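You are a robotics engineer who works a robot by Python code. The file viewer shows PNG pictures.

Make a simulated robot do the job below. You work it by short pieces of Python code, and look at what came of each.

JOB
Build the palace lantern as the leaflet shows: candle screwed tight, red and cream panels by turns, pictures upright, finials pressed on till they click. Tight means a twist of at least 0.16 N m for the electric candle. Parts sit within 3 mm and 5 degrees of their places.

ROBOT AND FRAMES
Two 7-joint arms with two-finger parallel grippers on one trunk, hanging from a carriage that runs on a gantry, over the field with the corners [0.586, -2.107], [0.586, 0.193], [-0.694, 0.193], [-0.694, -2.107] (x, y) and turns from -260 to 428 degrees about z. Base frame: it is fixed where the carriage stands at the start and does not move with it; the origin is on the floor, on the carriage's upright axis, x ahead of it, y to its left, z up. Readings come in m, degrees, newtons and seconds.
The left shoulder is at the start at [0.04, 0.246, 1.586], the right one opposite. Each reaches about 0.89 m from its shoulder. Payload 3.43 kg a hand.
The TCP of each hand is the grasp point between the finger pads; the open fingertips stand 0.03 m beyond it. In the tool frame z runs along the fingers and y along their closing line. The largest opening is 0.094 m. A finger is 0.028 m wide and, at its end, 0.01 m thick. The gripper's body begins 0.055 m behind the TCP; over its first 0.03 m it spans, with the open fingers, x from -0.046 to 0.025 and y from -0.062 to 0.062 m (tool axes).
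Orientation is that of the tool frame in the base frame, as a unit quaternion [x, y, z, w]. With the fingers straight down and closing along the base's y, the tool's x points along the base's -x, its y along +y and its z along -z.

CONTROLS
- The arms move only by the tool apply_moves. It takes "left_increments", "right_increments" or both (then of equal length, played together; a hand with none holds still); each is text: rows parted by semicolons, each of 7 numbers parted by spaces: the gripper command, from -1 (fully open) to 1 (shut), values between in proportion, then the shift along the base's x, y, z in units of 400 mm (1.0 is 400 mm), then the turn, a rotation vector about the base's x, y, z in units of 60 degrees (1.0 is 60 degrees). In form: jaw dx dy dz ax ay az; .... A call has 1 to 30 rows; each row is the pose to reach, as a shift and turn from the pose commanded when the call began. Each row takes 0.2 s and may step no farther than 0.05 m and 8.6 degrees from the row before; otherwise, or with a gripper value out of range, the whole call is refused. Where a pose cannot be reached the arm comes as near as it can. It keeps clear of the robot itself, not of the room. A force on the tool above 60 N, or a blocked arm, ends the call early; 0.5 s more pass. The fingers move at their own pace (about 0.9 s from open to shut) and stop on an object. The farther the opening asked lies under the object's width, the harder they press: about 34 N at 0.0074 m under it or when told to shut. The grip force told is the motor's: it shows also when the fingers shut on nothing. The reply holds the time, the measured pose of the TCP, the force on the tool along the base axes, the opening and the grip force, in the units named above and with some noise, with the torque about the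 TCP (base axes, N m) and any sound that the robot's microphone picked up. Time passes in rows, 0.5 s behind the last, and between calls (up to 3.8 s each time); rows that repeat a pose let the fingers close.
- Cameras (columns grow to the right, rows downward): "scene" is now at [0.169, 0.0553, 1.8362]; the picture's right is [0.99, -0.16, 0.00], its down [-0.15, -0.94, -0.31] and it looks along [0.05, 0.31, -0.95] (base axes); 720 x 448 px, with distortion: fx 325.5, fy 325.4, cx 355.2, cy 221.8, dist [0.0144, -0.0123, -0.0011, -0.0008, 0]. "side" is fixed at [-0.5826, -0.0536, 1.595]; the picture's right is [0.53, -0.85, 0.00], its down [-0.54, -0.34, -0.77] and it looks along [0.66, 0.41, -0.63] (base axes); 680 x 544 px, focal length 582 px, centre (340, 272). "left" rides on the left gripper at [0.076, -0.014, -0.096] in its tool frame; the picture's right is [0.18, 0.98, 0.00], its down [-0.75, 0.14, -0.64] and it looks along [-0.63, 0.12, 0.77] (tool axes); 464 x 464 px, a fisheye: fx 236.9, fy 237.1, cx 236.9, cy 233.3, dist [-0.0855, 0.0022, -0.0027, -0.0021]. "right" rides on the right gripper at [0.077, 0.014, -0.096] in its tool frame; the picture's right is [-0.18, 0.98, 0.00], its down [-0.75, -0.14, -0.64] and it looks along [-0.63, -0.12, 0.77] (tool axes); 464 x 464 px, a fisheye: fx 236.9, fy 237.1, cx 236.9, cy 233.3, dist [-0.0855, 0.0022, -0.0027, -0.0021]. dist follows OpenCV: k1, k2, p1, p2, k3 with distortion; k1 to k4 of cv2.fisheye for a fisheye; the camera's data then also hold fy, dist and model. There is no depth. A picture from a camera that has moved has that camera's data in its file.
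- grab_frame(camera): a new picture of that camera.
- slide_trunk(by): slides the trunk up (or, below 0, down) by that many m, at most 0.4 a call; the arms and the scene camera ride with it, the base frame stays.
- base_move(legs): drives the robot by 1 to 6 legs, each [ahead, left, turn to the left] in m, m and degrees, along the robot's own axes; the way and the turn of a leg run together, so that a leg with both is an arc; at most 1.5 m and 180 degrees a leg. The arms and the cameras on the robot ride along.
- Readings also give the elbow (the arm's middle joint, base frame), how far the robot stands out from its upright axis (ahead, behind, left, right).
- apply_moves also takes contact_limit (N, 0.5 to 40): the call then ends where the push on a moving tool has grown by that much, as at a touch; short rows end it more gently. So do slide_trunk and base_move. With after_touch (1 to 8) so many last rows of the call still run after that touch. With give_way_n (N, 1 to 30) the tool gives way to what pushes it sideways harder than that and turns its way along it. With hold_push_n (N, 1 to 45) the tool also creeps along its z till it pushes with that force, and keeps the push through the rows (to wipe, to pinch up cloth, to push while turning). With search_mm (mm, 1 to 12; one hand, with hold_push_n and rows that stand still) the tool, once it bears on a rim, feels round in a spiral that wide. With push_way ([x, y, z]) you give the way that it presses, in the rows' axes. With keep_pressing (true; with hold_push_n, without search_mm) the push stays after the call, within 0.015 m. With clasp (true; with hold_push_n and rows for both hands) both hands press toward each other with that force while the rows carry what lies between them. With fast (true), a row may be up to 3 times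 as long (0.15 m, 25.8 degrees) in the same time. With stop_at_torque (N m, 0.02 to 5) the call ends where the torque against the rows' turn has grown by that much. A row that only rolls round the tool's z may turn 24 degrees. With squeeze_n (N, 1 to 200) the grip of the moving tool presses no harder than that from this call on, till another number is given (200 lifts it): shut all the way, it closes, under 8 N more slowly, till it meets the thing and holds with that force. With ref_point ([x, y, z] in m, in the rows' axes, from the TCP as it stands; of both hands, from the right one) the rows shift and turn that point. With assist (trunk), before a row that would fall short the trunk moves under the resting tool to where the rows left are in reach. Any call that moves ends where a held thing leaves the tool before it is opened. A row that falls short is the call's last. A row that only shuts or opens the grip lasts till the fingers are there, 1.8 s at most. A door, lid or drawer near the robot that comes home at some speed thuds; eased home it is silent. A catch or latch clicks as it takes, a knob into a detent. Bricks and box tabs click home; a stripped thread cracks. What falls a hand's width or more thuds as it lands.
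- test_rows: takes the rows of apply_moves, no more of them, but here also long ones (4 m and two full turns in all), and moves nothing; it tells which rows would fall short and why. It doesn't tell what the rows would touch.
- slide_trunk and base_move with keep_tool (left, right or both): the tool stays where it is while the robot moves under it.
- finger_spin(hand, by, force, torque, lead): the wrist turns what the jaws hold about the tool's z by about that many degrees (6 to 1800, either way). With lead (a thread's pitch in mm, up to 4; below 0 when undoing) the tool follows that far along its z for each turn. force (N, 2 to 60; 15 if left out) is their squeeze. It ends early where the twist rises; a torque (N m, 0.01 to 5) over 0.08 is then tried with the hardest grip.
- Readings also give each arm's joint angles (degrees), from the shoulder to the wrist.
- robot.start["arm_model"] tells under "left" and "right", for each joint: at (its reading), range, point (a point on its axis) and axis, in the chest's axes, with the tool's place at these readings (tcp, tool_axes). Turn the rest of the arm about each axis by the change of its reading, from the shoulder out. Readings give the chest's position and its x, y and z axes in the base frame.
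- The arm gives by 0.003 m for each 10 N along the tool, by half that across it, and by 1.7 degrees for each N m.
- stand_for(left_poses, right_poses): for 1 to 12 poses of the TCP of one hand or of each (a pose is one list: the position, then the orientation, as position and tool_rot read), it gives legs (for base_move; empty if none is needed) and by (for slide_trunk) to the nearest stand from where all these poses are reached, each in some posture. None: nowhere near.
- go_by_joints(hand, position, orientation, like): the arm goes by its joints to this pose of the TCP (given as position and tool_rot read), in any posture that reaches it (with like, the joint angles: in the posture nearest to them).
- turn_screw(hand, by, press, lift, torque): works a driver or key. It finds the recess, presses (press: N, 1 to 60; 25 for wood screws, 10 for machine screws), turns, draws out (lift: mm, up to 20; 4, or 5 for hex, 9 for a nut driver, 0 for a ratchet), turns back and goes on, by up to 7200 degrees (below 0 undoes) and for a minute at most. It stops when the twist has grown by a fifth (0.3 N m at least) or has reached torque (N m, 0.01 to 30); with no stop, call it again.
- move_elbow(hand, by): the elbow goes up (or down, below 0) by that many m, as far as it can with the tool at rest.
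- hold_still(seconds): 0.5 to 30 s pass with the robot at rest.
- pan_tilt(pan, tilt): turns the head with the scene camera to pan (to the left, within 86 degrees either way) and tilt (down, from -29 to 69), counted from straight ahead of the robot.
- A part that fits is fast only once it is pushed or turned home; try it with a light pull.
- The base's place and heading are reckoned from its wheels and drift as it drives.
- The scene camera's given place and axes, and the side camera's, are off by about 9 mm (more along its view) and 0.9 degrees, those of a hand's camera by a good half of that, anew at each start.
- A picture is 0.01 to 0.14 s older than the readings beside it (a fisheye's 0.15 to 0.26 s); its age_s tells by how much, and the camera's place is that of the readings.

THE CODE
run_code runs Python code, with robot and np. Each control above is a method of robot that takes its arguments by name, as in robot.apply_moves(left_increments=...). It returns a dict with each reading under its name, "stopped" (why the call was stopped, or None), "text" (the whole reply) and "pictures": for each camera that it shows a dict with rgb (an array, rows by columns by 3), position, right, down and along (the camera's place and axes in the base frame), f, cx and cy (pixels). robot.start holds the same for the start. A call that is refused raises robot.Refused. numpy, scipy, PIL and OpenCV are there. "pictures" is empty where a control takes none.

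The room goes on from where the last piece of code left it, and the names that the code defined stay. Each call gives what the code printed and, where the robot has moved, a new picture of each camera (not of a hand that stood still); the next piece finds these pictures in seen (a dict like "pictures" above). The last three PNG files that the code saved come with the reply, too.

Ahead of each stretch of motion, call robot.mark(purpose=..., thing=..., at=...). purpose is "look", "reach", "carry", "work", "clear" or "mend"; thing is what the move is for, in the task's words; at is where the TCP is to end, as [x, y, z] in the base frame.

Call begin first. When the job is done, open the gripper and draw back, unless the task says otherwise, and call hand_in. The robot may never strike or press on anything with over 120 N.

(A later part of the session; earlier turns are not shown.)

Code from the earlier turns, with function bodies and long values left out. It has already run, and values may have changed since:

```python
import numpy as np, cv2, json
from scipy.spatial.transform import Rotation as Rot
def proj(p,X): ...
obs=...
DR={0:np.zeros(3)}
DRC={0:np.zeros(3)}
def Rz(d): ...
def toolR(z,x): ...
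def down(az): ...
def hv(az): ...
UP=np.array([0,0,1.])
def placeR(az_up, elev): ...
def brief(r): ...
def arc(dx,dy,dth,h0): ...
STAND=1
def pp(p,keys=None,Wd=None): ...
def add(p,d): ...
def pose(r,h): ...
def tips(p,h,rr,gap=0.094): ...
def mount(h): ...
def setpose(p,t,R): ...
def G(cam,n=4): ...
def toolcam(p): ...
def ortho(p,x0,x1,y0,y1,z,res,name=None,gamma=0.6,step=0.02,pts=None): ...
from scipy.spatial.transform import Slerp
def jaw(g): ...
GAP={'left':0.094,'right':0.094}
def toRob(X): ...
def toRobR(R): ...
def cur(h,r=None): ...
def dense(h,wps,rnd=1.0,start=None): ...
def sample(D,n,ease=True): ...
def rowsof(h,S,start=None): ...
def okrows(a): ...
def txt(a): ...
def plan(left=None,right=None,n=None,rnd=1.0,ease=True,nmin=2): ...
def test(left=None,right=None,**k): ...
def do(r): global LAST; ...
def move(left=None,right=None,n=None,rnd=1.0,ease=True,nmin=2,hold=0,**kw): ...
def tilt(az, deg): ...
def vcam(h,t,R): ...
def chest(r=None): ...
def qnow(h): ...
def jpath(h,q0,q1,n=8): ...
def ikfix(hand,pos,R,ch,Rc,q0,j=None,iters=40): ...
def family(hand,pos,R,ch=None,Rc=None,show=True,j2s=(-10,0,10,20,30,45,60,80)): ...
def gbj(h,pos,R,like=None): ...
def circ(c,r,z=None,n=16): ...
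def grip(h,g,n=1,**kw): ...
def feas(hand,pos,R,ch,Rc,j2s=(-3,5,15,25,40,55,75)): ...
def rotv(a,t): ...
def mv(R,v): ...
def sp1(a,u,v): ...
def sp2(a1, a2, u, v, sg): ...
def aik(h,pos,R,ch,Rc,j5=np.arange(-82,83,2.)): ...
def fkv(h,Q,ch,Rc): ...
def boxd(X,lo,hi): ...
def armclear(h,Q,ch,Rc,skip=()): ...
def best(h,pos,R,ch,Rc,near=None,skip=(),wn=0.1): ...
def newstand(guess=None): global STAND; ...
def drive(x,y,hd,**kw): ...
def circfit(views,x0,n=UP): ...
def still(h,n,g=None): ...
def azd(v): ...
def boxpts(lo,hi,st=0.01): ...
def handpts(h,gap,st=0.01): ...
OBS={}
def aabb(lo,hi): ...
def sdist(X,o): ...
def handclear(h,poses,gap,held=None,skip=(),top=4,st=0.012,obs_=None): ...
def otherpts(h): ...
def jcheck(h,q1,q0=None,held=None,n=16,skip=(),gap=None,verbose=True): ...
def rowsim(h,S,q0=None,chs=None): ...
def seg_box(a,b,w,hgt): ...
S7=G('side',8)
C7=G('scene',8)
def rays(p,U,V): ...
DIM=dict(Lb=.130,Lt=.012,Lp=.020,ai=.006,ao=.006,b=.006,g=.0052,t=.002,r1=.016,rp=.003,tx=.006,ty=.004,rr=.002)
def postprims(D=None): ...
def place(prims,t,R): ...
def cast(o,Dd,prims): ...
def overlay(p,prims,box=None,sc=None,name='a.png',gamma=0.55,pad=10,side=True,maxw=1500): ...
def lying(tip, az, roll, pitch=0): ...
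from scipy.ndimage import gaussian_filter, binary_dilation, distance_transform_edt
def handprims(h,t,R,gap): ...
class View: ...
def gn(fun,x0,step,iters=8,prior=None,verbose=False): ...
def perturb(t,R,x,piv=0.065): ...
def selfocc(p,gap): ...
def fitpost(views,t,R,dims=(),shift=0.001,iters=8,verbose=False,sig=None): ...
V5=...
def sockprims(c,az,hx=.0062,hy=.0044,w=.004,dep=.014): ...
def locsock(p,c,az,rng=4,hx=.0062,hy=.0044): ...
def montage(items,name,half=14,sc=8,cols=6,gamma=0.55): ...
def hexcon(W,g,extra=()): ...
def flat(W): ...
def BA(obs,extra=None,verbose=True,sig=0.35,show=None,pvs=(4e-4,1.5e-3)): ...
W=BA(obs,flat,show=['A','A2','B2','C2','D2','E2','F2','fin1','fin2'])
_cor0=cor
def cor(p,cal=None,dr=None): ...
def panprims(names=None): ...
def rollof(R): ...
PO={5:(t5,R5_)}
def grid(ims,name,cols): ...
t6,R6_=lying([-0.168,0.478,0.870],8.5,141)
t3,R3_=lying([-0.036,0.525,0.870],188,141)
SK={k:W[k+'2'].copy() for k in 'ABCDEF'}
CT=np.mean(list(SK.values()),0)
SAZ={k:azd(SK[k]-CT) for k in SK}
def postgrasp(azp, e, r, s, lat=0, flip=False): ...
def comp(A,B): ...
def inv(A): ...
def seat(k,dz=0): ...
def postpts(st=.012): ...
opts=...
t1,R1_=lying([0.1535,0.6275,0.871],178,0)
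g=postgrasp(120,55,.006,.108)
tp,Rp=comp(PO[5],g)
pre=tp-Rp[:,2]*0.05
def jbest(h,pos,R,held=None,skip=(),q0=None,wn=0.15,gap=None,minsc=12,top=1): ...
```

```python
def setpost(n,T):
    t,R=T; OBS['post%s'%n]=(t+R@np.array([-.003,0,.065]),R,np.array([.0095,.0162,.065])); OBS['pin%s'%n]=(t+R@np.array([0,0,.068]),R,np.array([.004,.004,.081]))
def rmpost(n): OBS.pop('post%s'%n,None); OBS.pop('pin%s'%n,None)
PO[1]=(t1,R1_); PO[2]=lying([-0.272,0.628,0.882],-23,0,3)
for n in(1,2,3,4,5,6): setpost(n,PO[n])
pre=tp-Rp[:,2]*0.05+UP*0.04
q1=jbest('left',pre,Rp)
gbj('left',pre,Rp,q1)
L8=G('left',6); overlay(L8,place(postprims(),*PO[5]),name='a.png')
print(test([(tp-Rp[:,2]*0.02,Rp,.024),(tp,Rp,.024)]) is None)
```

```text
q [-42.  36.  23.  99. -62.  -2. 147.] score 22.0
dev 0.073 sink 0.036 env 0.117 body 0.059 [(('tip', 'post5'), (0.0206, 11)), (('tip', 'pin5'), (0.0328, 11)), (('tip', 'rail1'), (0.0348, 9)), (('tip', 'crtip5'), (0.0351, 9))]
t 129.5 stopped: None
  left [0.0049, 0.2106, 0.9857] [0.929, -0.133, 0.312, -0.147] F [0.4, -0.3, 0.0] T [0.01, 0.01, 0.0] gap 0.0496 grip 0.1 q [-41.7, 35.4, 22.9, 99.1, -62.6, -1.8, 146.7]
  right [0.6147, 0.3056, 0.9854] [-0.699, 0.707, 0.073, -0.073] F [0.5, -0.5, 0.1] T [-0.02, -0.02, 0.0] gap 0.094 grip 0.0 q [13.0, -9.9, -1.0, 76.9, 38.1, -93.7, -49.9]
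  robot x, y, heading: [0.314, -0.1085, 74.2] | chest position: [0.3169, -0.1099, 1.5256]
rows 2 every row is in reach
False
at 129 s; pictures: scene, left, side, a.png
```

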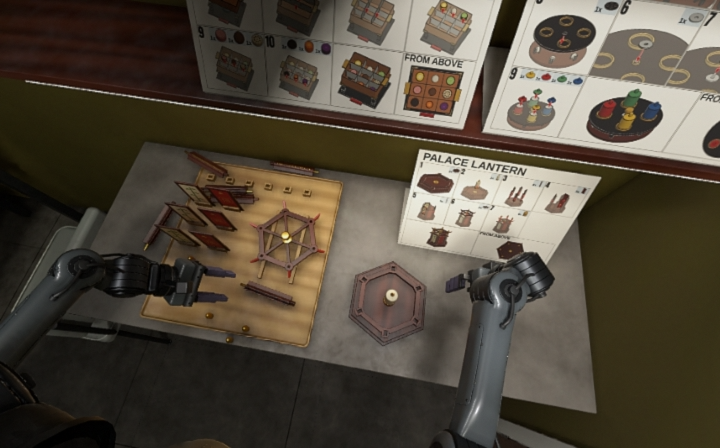

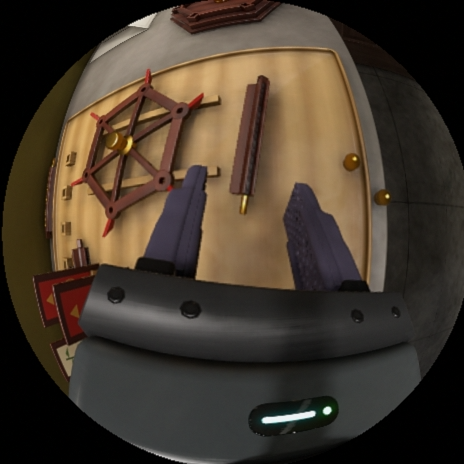

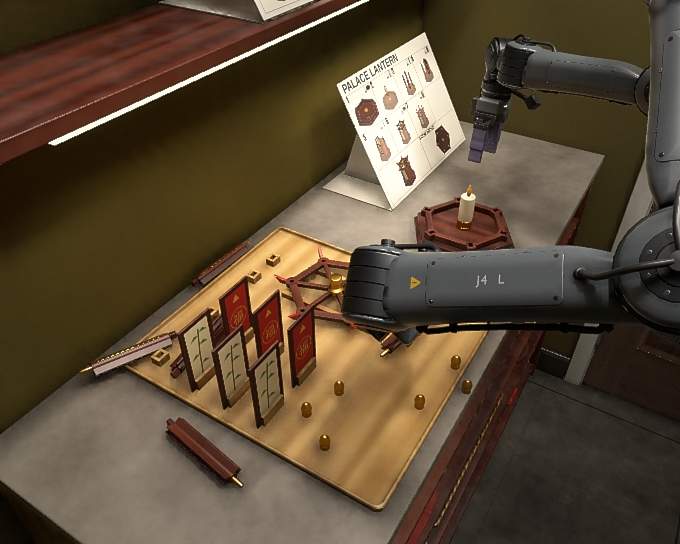

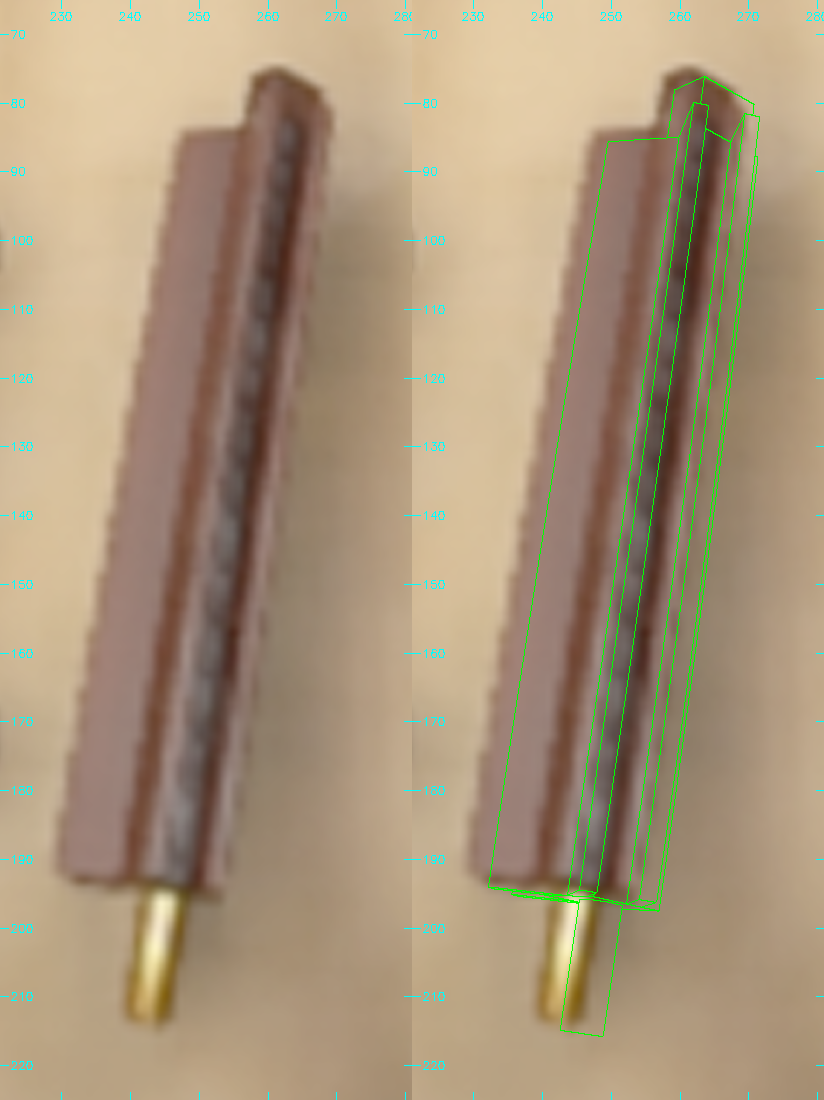

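```python
def lochole(p,c,rng=4,r=.004,ro=.009):
    q=cor(p); uv0=proj(q,c)[0]; ss=5; ring=lambda rr:proj(q,circ(c,rr,n=24)); o=ring(ro); x0,y0=np.floor(o.min(0)-3).astype(int); x1,y1=np.ceil(o.max(0)+3).astype(int)
    U,V=np.meshgrid(np.arange(x0,x1,1/ss),np.arange(y0,y1,1/ss)); fill=lambda P:cv2.fillConvexPoly(np.zeros(U.shape,np.uint8),np.round((P-[x0,y0])*ss*16).astype(np.int32),1,shift=4)>0
    a=fill(ring(r)); b=fill(proj(q,circ(c-UP*.006,r,n=24)))&a; m=fill(o); bl={'left':0.85,'right':0.65,'side':0.6,'scene':0.8}[p['cam']]
    F=np.stack([gaussian_filter(k.astype(float),bl*ss)[m] for k in(a,b)],1); A=np.c_[np.ones(len(F)),F]; Pm=np.linalg.solve(A.T@A+np.diag([0,0,len(F)*.002]),A.T); g=(p['rgb'][...,0].astype(np.float32)/255)**0.7
    Um=U[m].astype(np.float32)[None]; Vm=V[m].astype(np.float32)[None]
    def sc(d):
        y=cv2.remap(g,Um+np.float32(d[0]),Vm+np.float32(d[1]),cv2.INTER_CUBIC)[0]; x=Pm@y; return (A@x-y).var()/max(y.var(),1e-9)+(x[1]>0)
    d=min([(a,b) for a in np.arange(-rng,rng+.1,.5) for b in np.arange(-rng,rng+.1,.5)],key=sc); d=min([(d[0]+a,d[1]+b) for a in np.arange(-.5,.51,.1) for b in np.arange(-.5,.51,.1)],key=sc)
    return uv0+d,sc(d),np.array(d)
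def locfin(p,c):
    q=cor(p); uv0=proj(q,c)[0]; rad=np.linalg.norm(proj(q,c+q['right']*.017)[0]-uv0); x0,y0=(uv0-rad-2).astype(int); n=int(2*rad+5)
    im=cv2.resize(p['rgb'][y0:y0+n,x0:x0+n],None,fx=4,fy=4,interpolation=cv2.INTER_CUBIC).astype(float); s=(im[...,0]-im[...,2])/(im[...,0]+5)
    bg=np.median(np.r_[s[0],s[-1],s[:,0],s[:,-1]]); m=(s>(bg+np.percentile(s,90))/2).astype(np.uint8); k,lab,stt,_=cv2.connectedComponentsWithStats(m); i=1+np.argmax(stt[1:,4])
    hull=cv2.convexHull(np.argwhere(lab==i)[:,::-1].astype(np.int32)); M=cv2.moments(hull); uv=np.array([M['m10'],M['m01']])/M['m00']/4-0.375+[x0,y0]
    return uv,0.,uv-uv0
FIN=['fin1','fin2','f3','f4','f5','f6']; HOLD={'hold%d'%(i+1):None for i in range(6)}
def visible(p,X,gap):
    q=cor(p); uv=proj(q,X)[0]; H,Wd=p['rgb'].shape[:2]
    if p.get('model')=='fisheye' and np.hypot(*(uv-232))>218: return False
    if not(12<uv[0]<Wd-12 and 12<uv[1]<H-12): return False
    occ=panprims()+(selfocc(p,gap) if p['cam'] in('left','right') else [])
    P=X+np.array([[0,0,0],[.011,0,0],[-.011,0,0],[0,.011,0],[0,-.011,0]]); D=P-q['position']; L=np.linalg.norm(D,axis=1)
    return bool((cast(q['position'],(D/L[:,None]).astype(np.float32),occ)[1]>L).all())
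GONE=set()
def autoobs(p,gap=0.03,name='b.png',rng=4,thr=0.25,keys=None):
    items=[]
    for k in keys or ([x+'2' for x in 'ABCDEF']+['cr%d'%i for i in range(1,7)]+FIN+list(HOLD)):
        if k in GONE or k not in W or not visible(p,W[k],gap): continue
        try:
            if k[:2]=='cr': uv,s,d=lochole(p,W[k],rng)
            elif k in FIN: uv,s,d=locfin(p,W[k])
            elif k in HOLD: uv,s,d=locsock(p,W[k],0,rng)
            else: uv,s,d=locsock(p,W[k],SAZ[k[0]],rng)
        except Exception as ex: continue
        ok=s<thr and np.abs(d).max()<rng+.3
        items.append((p,uv,'%s %.2f (%.1f %.1f)%s'%(k,s,*d,'' if ok else ' X')))
        if ok: obs[k]=[o for o in obs.get(k,[]) if o[0] is not p]+[(p,uv[0],uv[1])]
    print([i[2] for i in items])
    if items and name: montage(items,name)
for i in range(2,6): W['hold%d'%(i+1)]=W['hold2']+np.array([-.0612*(i-1),0,0])
autoobs(L8,.05); autoobs(C7,name=None,rng=2,keys=list(HOLD)+['cr%d'%i for i in range(1,7)]); autoobs(S7,name=None,rng=2,keys=list(HOLD))
W=BA(obs,flat,show=list(HOLD))
t5,R5_,_=fitpost([(L8,dict(pad=5)),V5[0],V5[1],V5[2]],*PO[5],shift=0,iters=8); print(t5,R5_[:,2],rollof(R5_))
overlay(L8,place(postprims(),t5,R5_),name='a.png');
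```

```text
['cr1 0.06 (-1.8 -1.5)', 'cr2 0.14 (-1.3 -1.4)', 'cr3 0.06 (-2.3 -1.7)', 'cr4 0.14 (-1.5 -1.4)', 'cr5 0.14 (-1.8 -1.6)', 'cr6 0.05 (-2.4 -1.7)', 'fin1 0.00 (-1.2 -1.3)', 'fin2 0.00 (-0.6 -0.7)', 'hold1 0.08 (-1.4 -1.1)', 'hold2 0.06 (-2.1 -0.8)', 'hold3 0.09 (-2.1 -0.7)']
['hold1 0.05 (0.9 -0.7)', 'hold2 0.05 (0.5 -1.0)', 'hold3 0.07 (0.3 -1.0)', 'hold4 0.08 (0.5 -1.7)', 'hold5 0.05 (0.2 -1.4)', 'hold6 0.07 (-0.1 -1.6)', 'cr1 0.36 (1.7 -0.7) X', 'cr2 0.77 (-2.5 2.4) X', 'cr3 0.46 (-2.2 0.9) X', 'cr4 0.05 (0.3 -0.7)', 'cr5 0.16 (0.7 -0.2)', 'cr6 0.08 (0.2 -1.0)']
['hold1 0.06 (-0.8 0.2)', 'hold2 0.07 (-0.9 -0.0)', 'hold6 0.07 (-2.5 1.1) X']
side [0.36 4.02 6.28] [0.312 0.026 0.411] sd [2.02 1.86 1.67]
scene [ 4.21 13.17  7.78] [-0.755  0.162 -0.793] sd [2.74 2.51 1.31]
left [-6.25  0.45  9.07] [-0.38  -0.153  0.312] sd [0.32 0.42 0.57]
right [ -1.37   0.53 -12.02] [-0.046  0.235  0.179] sd [0.44 0.53 0.7 ]
drift 1 [ 0.46 -1.  ] 0.005
drift 2 [-0.38 -0.94] -0.21
  R0 7 rms 0.19 [ 0.14  0.03 -0.  ] [0.   0.01 0.04]
  L0 17 rms 0.27 [-0.03 -0.25  0.22] [ 0.05  0.01 -0.01]
  R1 17 rms 0.22 [-0.02 -0.31  0.56] [-0.01 -0.02  0.04]
  R4 6 rms 0.13 [-0.26 -0.1   0.  ] [ 0.01 -0.01 -0.07]
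  R3 8 rms 0.13 [-0.13 -0.07 -0.2 ] [ 0.04  0.01 -0.02]
  R2 11 rms 0.23 [ 0.2   0.7  -0.49] [-0.1  -0.    0.06]
  L4 4 rms 0.11 [ 0.25 -0.08  0.11] [ 0.01  0.05 -0.01]
  pl 11 rms 0.17 [ 0.36  0.06 -0.24] [ 0.01  0.05 -0.04]
  L7 11 rms 0.23 [-0.42 -0.25 -0.4 ] [ 0.05 -0.22  0.16]
  L8 11 rms 0.17 [0.29 0.12 0.68] [-0.06  0.14 -0.06]
  L2 7 rms 0.22 [-0.17  0.13 -0.64] [-0.03  0.   -0.05]
  L3 4 rms 0.16 [-0.13  0.28  0.04] [-0.05 -0.01  0.03]
  L5 3 rms 0.15 [-0.34  0.18 -0.17] [-0.01 -0.03 -0.03]
  R7 5 rms 0.12 [-0.11 -0.21 -0.08] [ 0.05  0.   -0.05]
  L6 4 rms 0.10 [0.29 0.02 0.3 ] [-0.01  0.04  0.03]
hold1 [0.1325 0.5485 0.8799]
hold2 [0.0709 0.5487 0.8799]
hold3 [0.0094 0.5487 0.8805]
hold4 [-0.0514  0.5481  0.8781]
hold5 [-0.1126  0.5481  0.8781]
hold6 [-0.1738  0.5481  0.8781]
cost 14238 rms 0.0368 dx [-1.43 -1.37 -0.45] [0.29 0.01 0.13] sd [0.01 0.02 0.02] [0.02 0.01 0.05] shifts []
[0.1637 0.2146 0.8718] [-0.984   0.1778 -0.0079] -140.66389582125797
at 129 s; pictures: b.png, a.png
```

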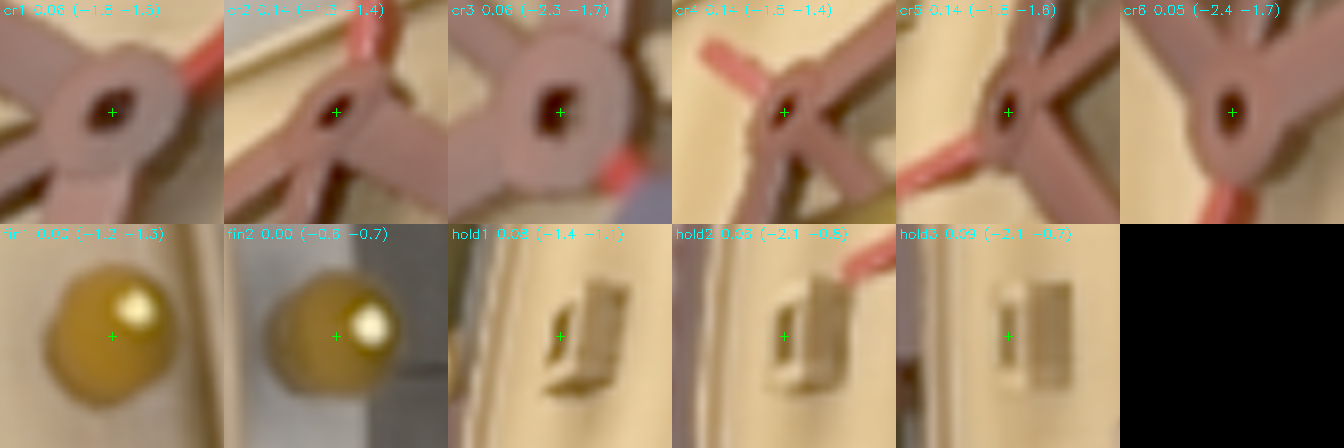

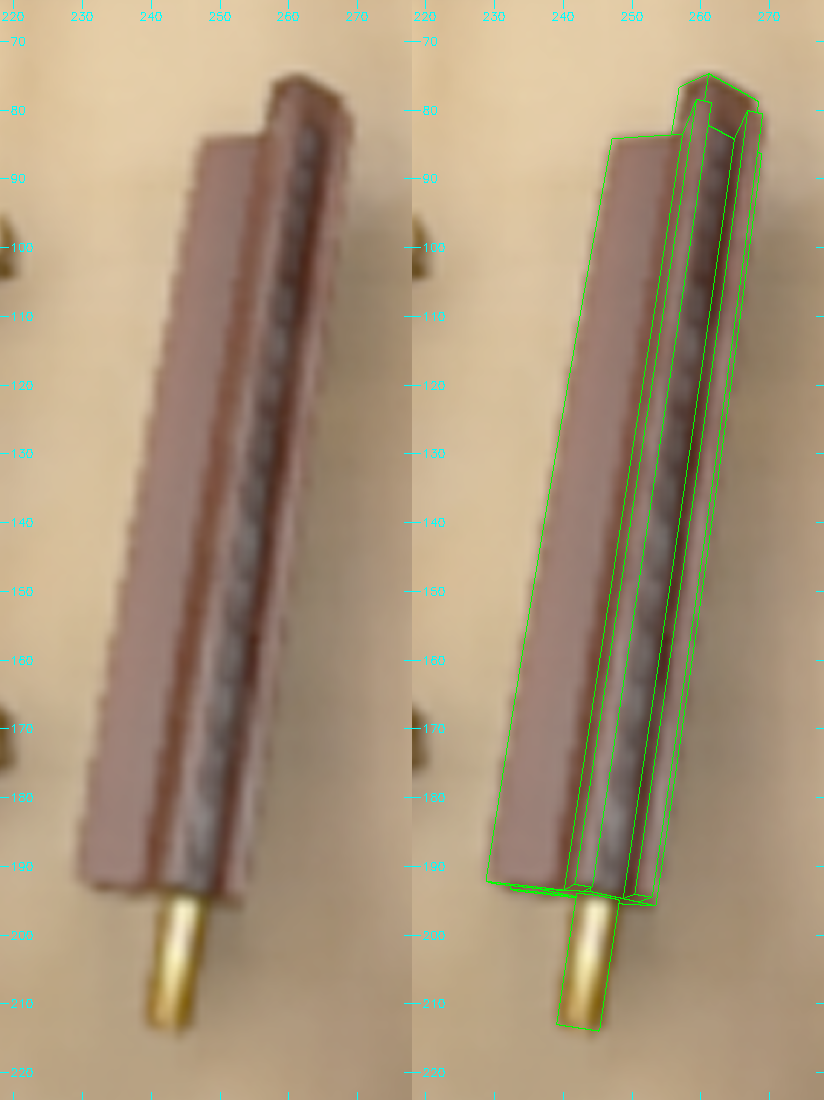

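```python
def campose(q): return np.array(q['position']),np.stack([q['right'],q['down'],q['along']],1)
def bel(p,T): return comp(comp(campose(_cor0(p)),inv(campose(cor(p)))),T)
def level(T,zc=None):
    t,R=T; c=t+R[:,2]*.065; z=R[:,2].copy(); z[2]=0; Rn=toolR(z,R[:,0])
    if zc is not None: c[2]=zc
    return c-Rn[:,2]*.065,Rn
PO[5]=level((t5,R5_)); Pb=bel(L8,PO[5]); print(PO[5][0],Pb[0])
tp,Rp=comp(Pb,g); robot.mark(purpose='reach',thing='post',at=tp.tolist())
move([(tp-Rp[:,2]*0.025,Rp,.026),(tp,Rp,.024)],nmin=7)
print('err',(cur('left')[0]-tp)*1000)
L9=G('left',6); overlay(L9,place(postprims(),*Pb),name='a.png');
```

```text
[0.1637 0.2146 0.8713] [0.1641 0.215  0.8722]
t 131.6 stopped: None
  left [0.04, 0.2252, 0.9079] [0.93, -0.136, 0.309, -0.144] F [0.0, -0.6, 0.2] T [0.0, 0.01, 0.02] gap 0.0286 grip 0.1 q [-30.0, 32.2, 10.8, 84.5, -57.0, -4.5, 137.9]
  right [0.6146, 0.3055, 0.9853] [-0.699, 0.707, 0.073, -0.073] F [-0.4, -0.3, 0.3] T [0.03, 0.0, -0.02] gap 0.094 grip 0.0 q [13.0, -9.9, -1.0, 76.9, 38.1, -93.6, -49.9]
  left joints allow a turn about the tool's z of: [350.0, -50.0] | robot x, y, heading: [0.314, -0.1085, 74.2] | chest position: [0.3169, -0.1099, 1.5256]
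err [ 2.4138  1.3026 -0.3499]
at 132 s; pictures: scene, left, side, a.png
```

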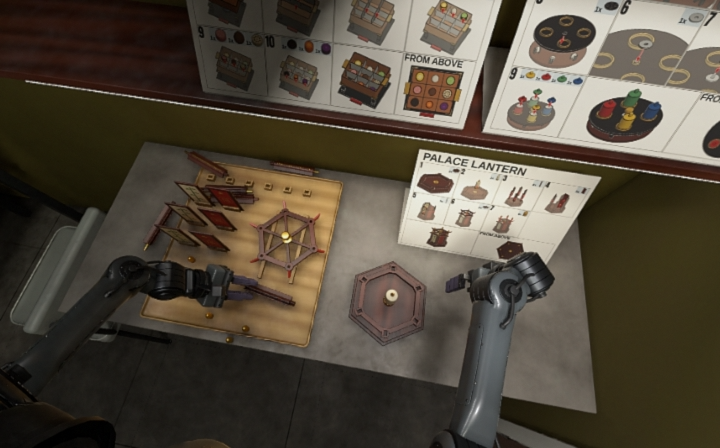

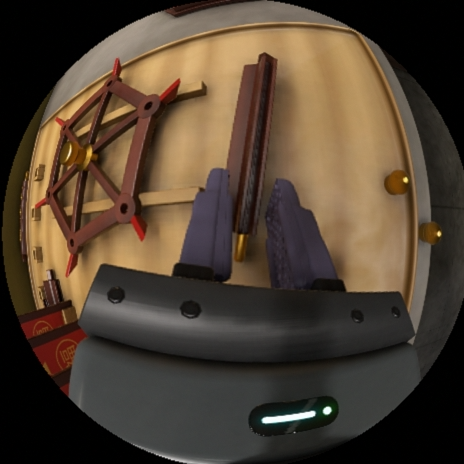

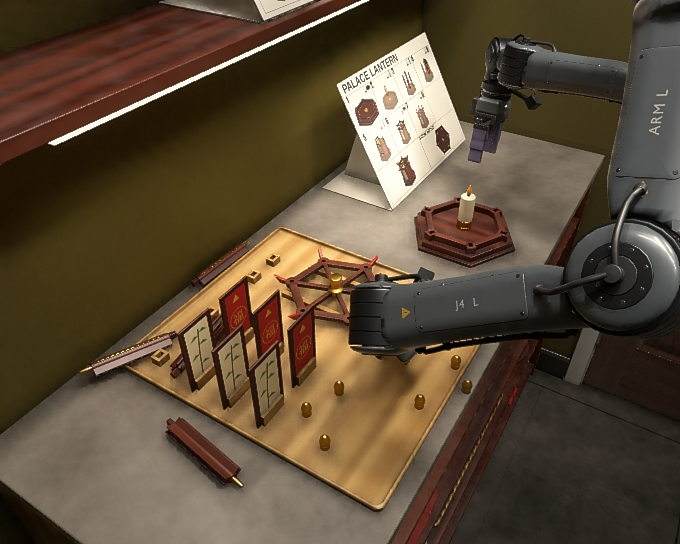

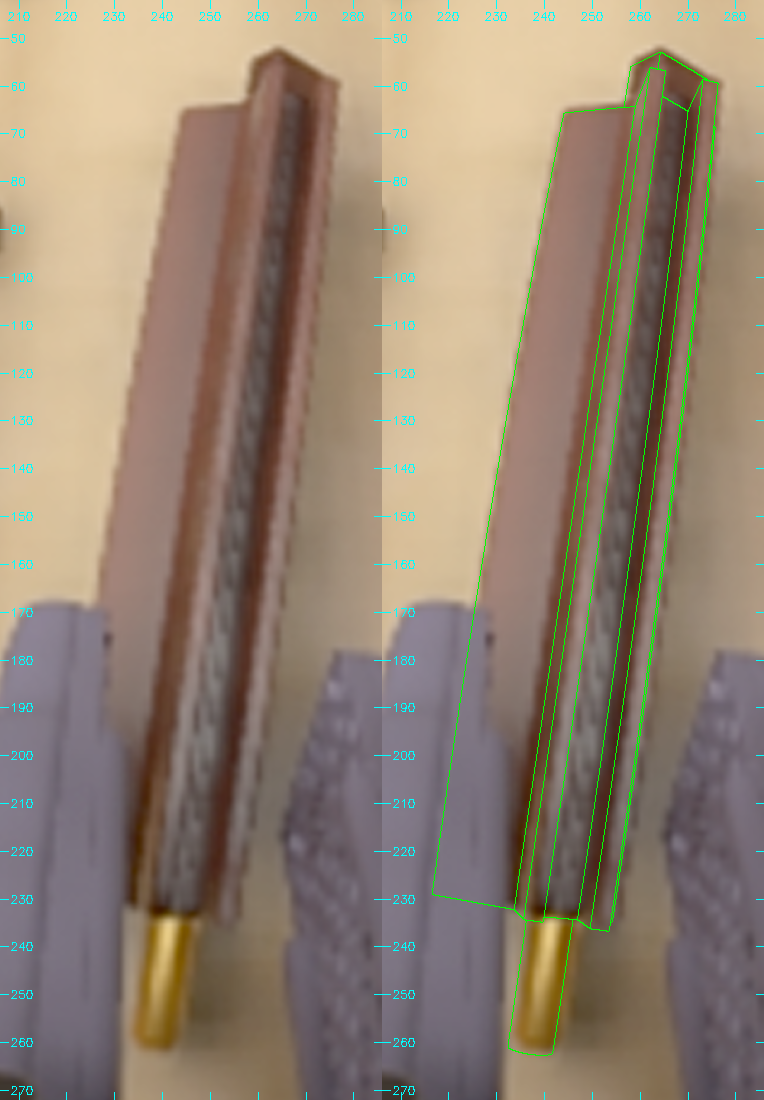

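```python
autoobs(L9,.025,name=None); W=BA(obs,flat,verbose=False); print(L9['pv'][:3]*1000,np.degrees(L9['pv'][3:]))
t,R=cur('left'); e=(tp-t)@R[:,1]*R[:,1]; print(e)
d=toRobR(np.eye(3))@e/0.4
r=do(robot.apply_moves(left_increments=txt(np.array([[jaw(.02),*d,0,0,0],[1,*d,0,0,0],[1,*d,0,0,0],[1,*d,0,0,0]])),squeeze_n=32)); GAP['left']=0
L10=G('left',6); overlay(L10,place(postprims(),*Pb),name='a.png');
```

```text
['cr1 0.07 (-0.7 -1.2)', 'cr2 0.16 (-0.3 -0.6)', 'cr3 0.06 (-1.1 -1.6)', 'cr4 0.22 (-0.4 -0.7)', 'cr5 0.19 (-0.6 -1.2)', 'fin1 0.00 (1.1 0.5)', 'fin2 0.00 (-0.4 -1.5)', 'hold1 0.21 (-0.4 -0.5)', 'hold2 0.07 (-0.3 -0.6)', 'hold3 0.16 (-0.1 -0.8)']
[0.1087 0.2036 0.3169] [-0.0519  0.0384 -0.0323]
[-0.0002 -0.0013 -0.0005]
t 132.7 stopped: None
  left [0.0381, 0.2244, 0.9088] [0.93, -0.138, 0.309, -0.145] F [-0.3, -0.5, 4.8] T [0.11, -0.04, 0.02] gap 0.0105 grip 33.8 q [-30.3, 32.2, 11.0, 84.7, -56.9, -4.2, 137.7]
  right [0.6145, 0.3057, 0.9853] [-0.699, 0.707, 0.073, -0.073] F [-0.3, -0.3, -0.2] T [0.04, 0.0, -0.03] gap 0.094 grip 0.1 q [13.0, -9.9, -1.0, 76.9, 38.1, -93.6, -49.9]
  left joints allow a turn about the tool's z of: [350.0, -50.0] | robot x, y, heading: [0.314, -0.1085, 74.2] | chest position: [0.3168, -0.1098, 1.5256]
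at 133 s; pictures: scene, left, side, a.png
```

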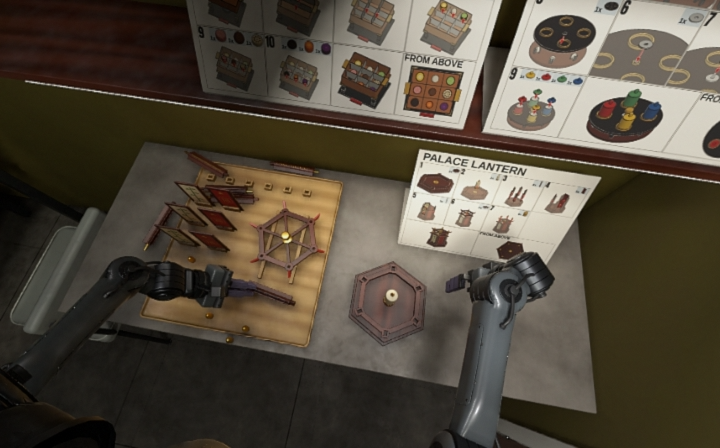

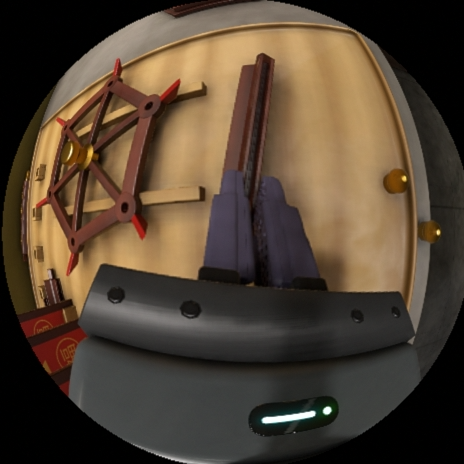

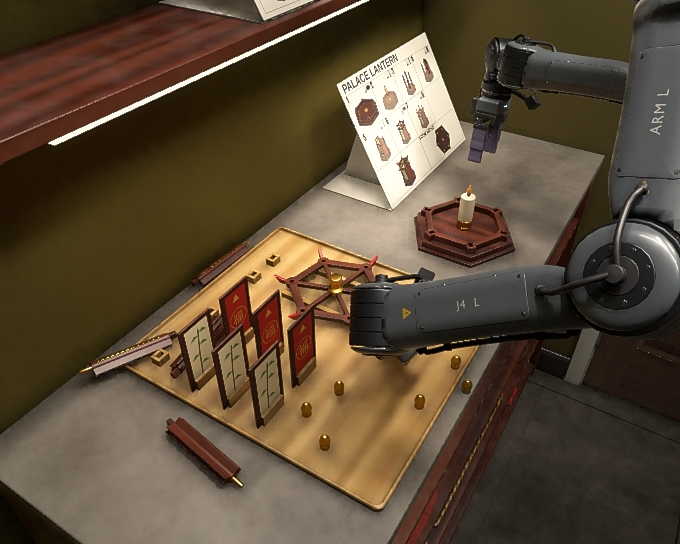

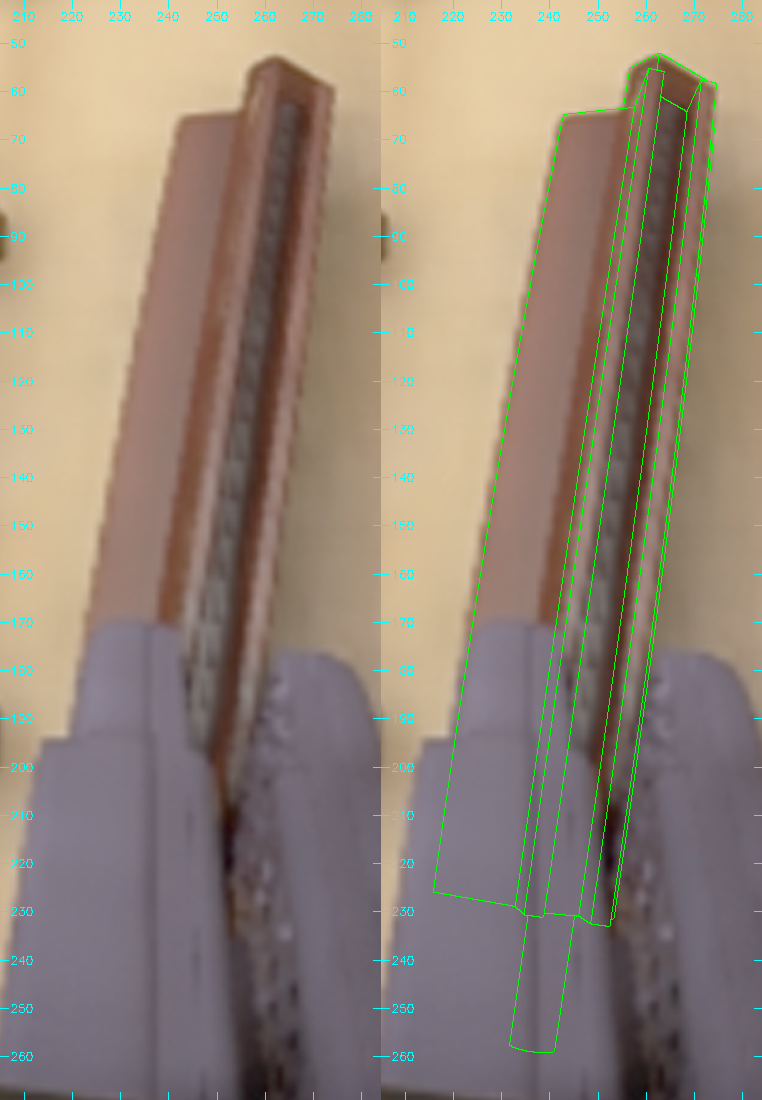

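```python
CMD={}
def tow(T):  # robot frame -> world
    d=DR[STAND]; c=DRC[STAND]; Z=Rz(np.degrees(d[2])); return Z@(T[0]-c)+c+np.array([d[0],d[1],0]),Z@T[1]
def ref(h): return tow(CMD[h]) if h in CMD else cur(h)
_dense=dense; _rowsof=rowsof
def dense(h,wps,rnd=1.0,start=None): return _dense(h,wps,rnd,start or ref(h))
def rowsof(h,S,start=None): return _rowsof(h,S,start or ref(h))
def move(left=None,right=None,n=None,rnd=1.0,ease=True,nmin=2,hold=0,**kw):
    S,A=plan(left,right,n,rnd,ease,nmin)
    if hold: A={h:np.r_[a,np.repeat(a[-1:],hold,0)] for h,a in A.items()}
    N=len(next(iter(A.values()))); assert N<=30,N
    r=robot.apply_moves(**{h+'_increments':txt(a) for h,a in A.items()},**kw); do(r)
    for h in S:
        GAP[h]=float(S[h][2][-1]); T=(S[h][0][-1],S[h][1][-1].as_matrix())
        if r['stopped'] or 'hold_push_n' in kw or 'give_way_n' in kw or 'short' in r['text']: CMD.pop(h,None)
        else: CMD[h]=(toRob(T[0]),toRobR(T[1]))
        c=cur(h); print('  err mm',((c[0]-T[0])*1000).round(1),'deg',np.degrees(Rot.from_matrix(c[1]@T[1].T).as_rotvec()).round(2))
    return r
_gbj=gbj
def gbj(h,pos,R,like=None):
    r=_gbj(h,pos,R,like); CMD.pop(h,None); c=cur(h); print('  err mm',((c[0]-pos)*1000).round(1),'deg',np.degrees(Rot.from_matrix(c[1]@R.T).as_rotvec()).round(2))
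    if not r['stopped']: CMD[h]=(toRob(pos),toRobR(R))
    return r
def brief(r):
    print('t',r.get('t'),'stopped:',r['stopped'])
    for h in('left','right'):
        if h=='left' or SHOWR: print(' ',h,r[h+'_position'],'F',r[h+'_contact_force'],'T',r[h+'_wrist_torque'],'gap',r[h+'_finger_gap'],'grip',r[h+'_gripper_force'],'q',r[h+'_joint angles'])
    known=('t:','left_','right_','trunk travel','stands out','chest axes','head pan','stopped','robot x')
    print('  '+' | '.join(l for l in r['text'].split('\n') if not l.startswith(known)))
SHOWR=False
def inhand(p,h,T0,gap,sig=None,extra_occ=(),excl=None,iters=8,others=()):
    # post pose in the tool frame from that hand's camera
    q=dict(p); q.pop('pv',None); Tt=cur(h); T=comp(Tt,T0)
    t,R,_=fitpost([(q,dict(occ=handprims(h,*Tt,gap)+list(extra_occ),pad=4,grow=3,excl=excl))]+list(others),*T,shift=0,iters=iters,sig=sig if sig is not None else [.0005]*3+[.005,.005,.02])
    return comp(inv(Tt),(t,R))
H5=comp(inv(cur('left')),Pb); H5=inhand(L10,'left',H5,.0105); print(inv(H5)[0]-g[0],np.degrees(Rot.from_matrix(inv(H5)[1]@g[1].T).as_rotvec()))
rmpost(5)
def heldpts(H): return postpts()@H[1].T+H[0]
def pathcheck(h,S,held=None,skip=(),gap=None,top=4): print(handclear(h,list(zip(S[h][0],S[h][1].as_matrix())),GAP[h] if gap is None else gap,held,skip,top))
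def slerp(Ra,Rb,a): return Slerp([0,1],Rot.from_matrix([Ra,Rb]))(a).as_matrix()
Tq=comp(seat('A',.013+.008),inv(H5)); t,R=cur('left'); print(Tq[0],np.degrees(Rot.from_matrix(Tq[1]@R.T).magnitude()))
LW=[(t+UP*.05,),(np.array([.14,.26,1.08]),slerp(R,Tq[1],.5)),(np.array([.33,.34,1.09]),slerp(R,Tq[1],.95)),(Tq[0]+UP*.03,Tq[1]),Tq]
S=test(LW); pathcheck('left',S,heldpts(H5),gap=.0105)
```

```text
cost 6994 rms 0.0382 dx [-2.23  2.01  1.33] [-1.26 -1.07  0.62] sd [0.05 0.08 0.13] [0.09 0.07 0.06] shifts []
[ 0.0029 -0.0032 -0.0006] [ 1.2614  0.8867 -0.6038]
[0.3955 0.3321 1.0422] 137.75131733387425
rows 21 every row is in reach
[(('held', 'base'), (0.0086, 20)), (('held', 'rail1'), (0.0263, 0)), (('held', 'tray'), (0.0285, 0)), (('held', 'table'), (0.0325, 0))]
at 133 s; pictures: scene, side
```

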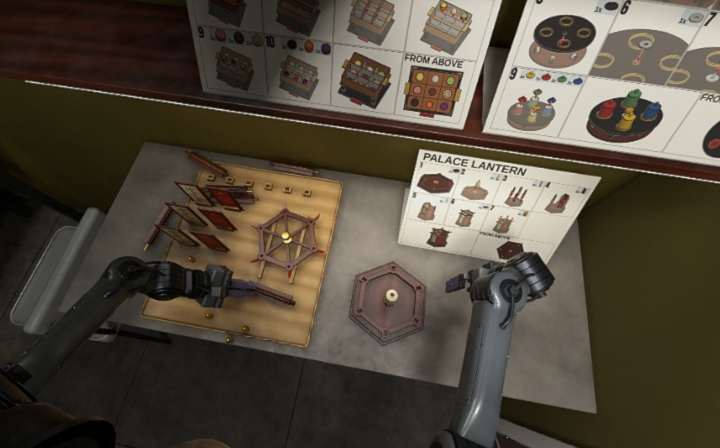

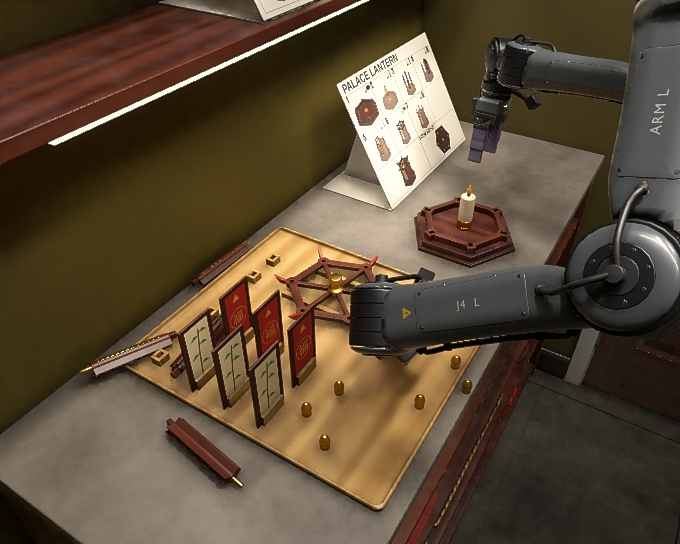

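```python
DW=1/60.
def gn(fun,x0,step,iters=8,prior=None,verbose=False):
    x=np.array(x0,float); step=np.array(step,float); r=fun(x); lam=1e-3; K=DW/.02**2/6
    def cost(r,x): return K*np.sum(2*.05**2*(np.sqrt(1+(r/.05)**2)-1))+(0 if prior is None else np.sum(((x-prior[0])/prior[1])**2))
    c=cost(r,x)
    for it in range(iters):
        J=np.stack([(fun(x+np.eye(len(x))[i]*step[i])-fun(x-np.eye(len(x))[i]*step[i]))/2 for i in range(len(x))],1)
        w=K/np.sqrt(1+(r/.05)**2); H=J.T@(J*w[:,None]); g=J.T@(w*r)
        if prior is not None: H=H+np.diag((step/prior[1])**2); g=g+(x-prior[0])*step/prior[1]**2
        dx=-np.linalg.solve(H+lam*np.diag(np.diag(H))+1e-9*np.eye(len(x)),g); bestc=None
        for k in(0.5,1,2,4):
            xn=x+dx*k*min(1,6/np.abs(dx*k).max())*step; rn=fun(xn); cn=cost(rn,xn)
            if bestc is None or cn<bestc[0]: bestc=(cn,xn,rn)
        if bestc[0]>=c-0.03:
            if bestc[0]<c: c,x,r=bestc
            break
        c,x,r=bestc
    return x,np.sqrt(np.diag(np.linalg.inv(H+1e-9*np.eye(len(x)))))*step,c,np.sqrt(np.mean(r**2))
H5=comp(inv(cur('left')),Pb); H5=inhand(L10,'left',H5,.0105)
Tq=comp(seat('A',.013+.010),inv(H5))
LW=[(t+UP*.05,),(np.array([.14,.26,1.08]),slerp(R,Tq[1],.5)),(np.array([.33,.34,1.09]),slerp(R,Tq[1],.95)),(Tq[0]+UP*.03,Tq[1]),Tq]
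robot.mark(purpose='carry',thing='post',at=comp(seat('A'),inv(H5))[0].tolist())
move(LW,nmin=23)
L11,R11,S11,C11=G('left',6),G('right',6),G('side',6),G('scene',6)
pr=place(postprims(),*comp(cur('left'),H5))
overlay(L11,pr+sockprims(SK['A'],SAZ['A']),name='a.png'); overlay(R11,pr[:2]+pr[2:6]+sockprims(SK['A'],SAZ['A']),name='b.png',box=(350,150,440,230),sc=7);
```

```text
cost 121 rms 0.0387 dx [-0.54 -0.51  0.29] [-0.01 -0.21 -0.2 ] sd [0.23 0.31 0.36] [0.21 0.18 0.45] shifts []
t 137.7 stopped: None
  left [0.391, 0.3275, 1.043] F [0.5, 1.1, -0.4] T [-0.06, 0.04, 0.01] gap 0.01 grip 34.0 q [-5.1, 22.2, -29.9, 103.5, -20.1, -28.3, 17.8]
  left joints allow a turn about the tool's z of: [250.0, -120.0] | chest position: [0.3168, -0.11, 1.5256]
  err mm [ 0.1 -2.8 -1.3] deg [-0.07  0.03 -0.01]
at 138 s; pictures: scene, left, side, a.png, b.png
```

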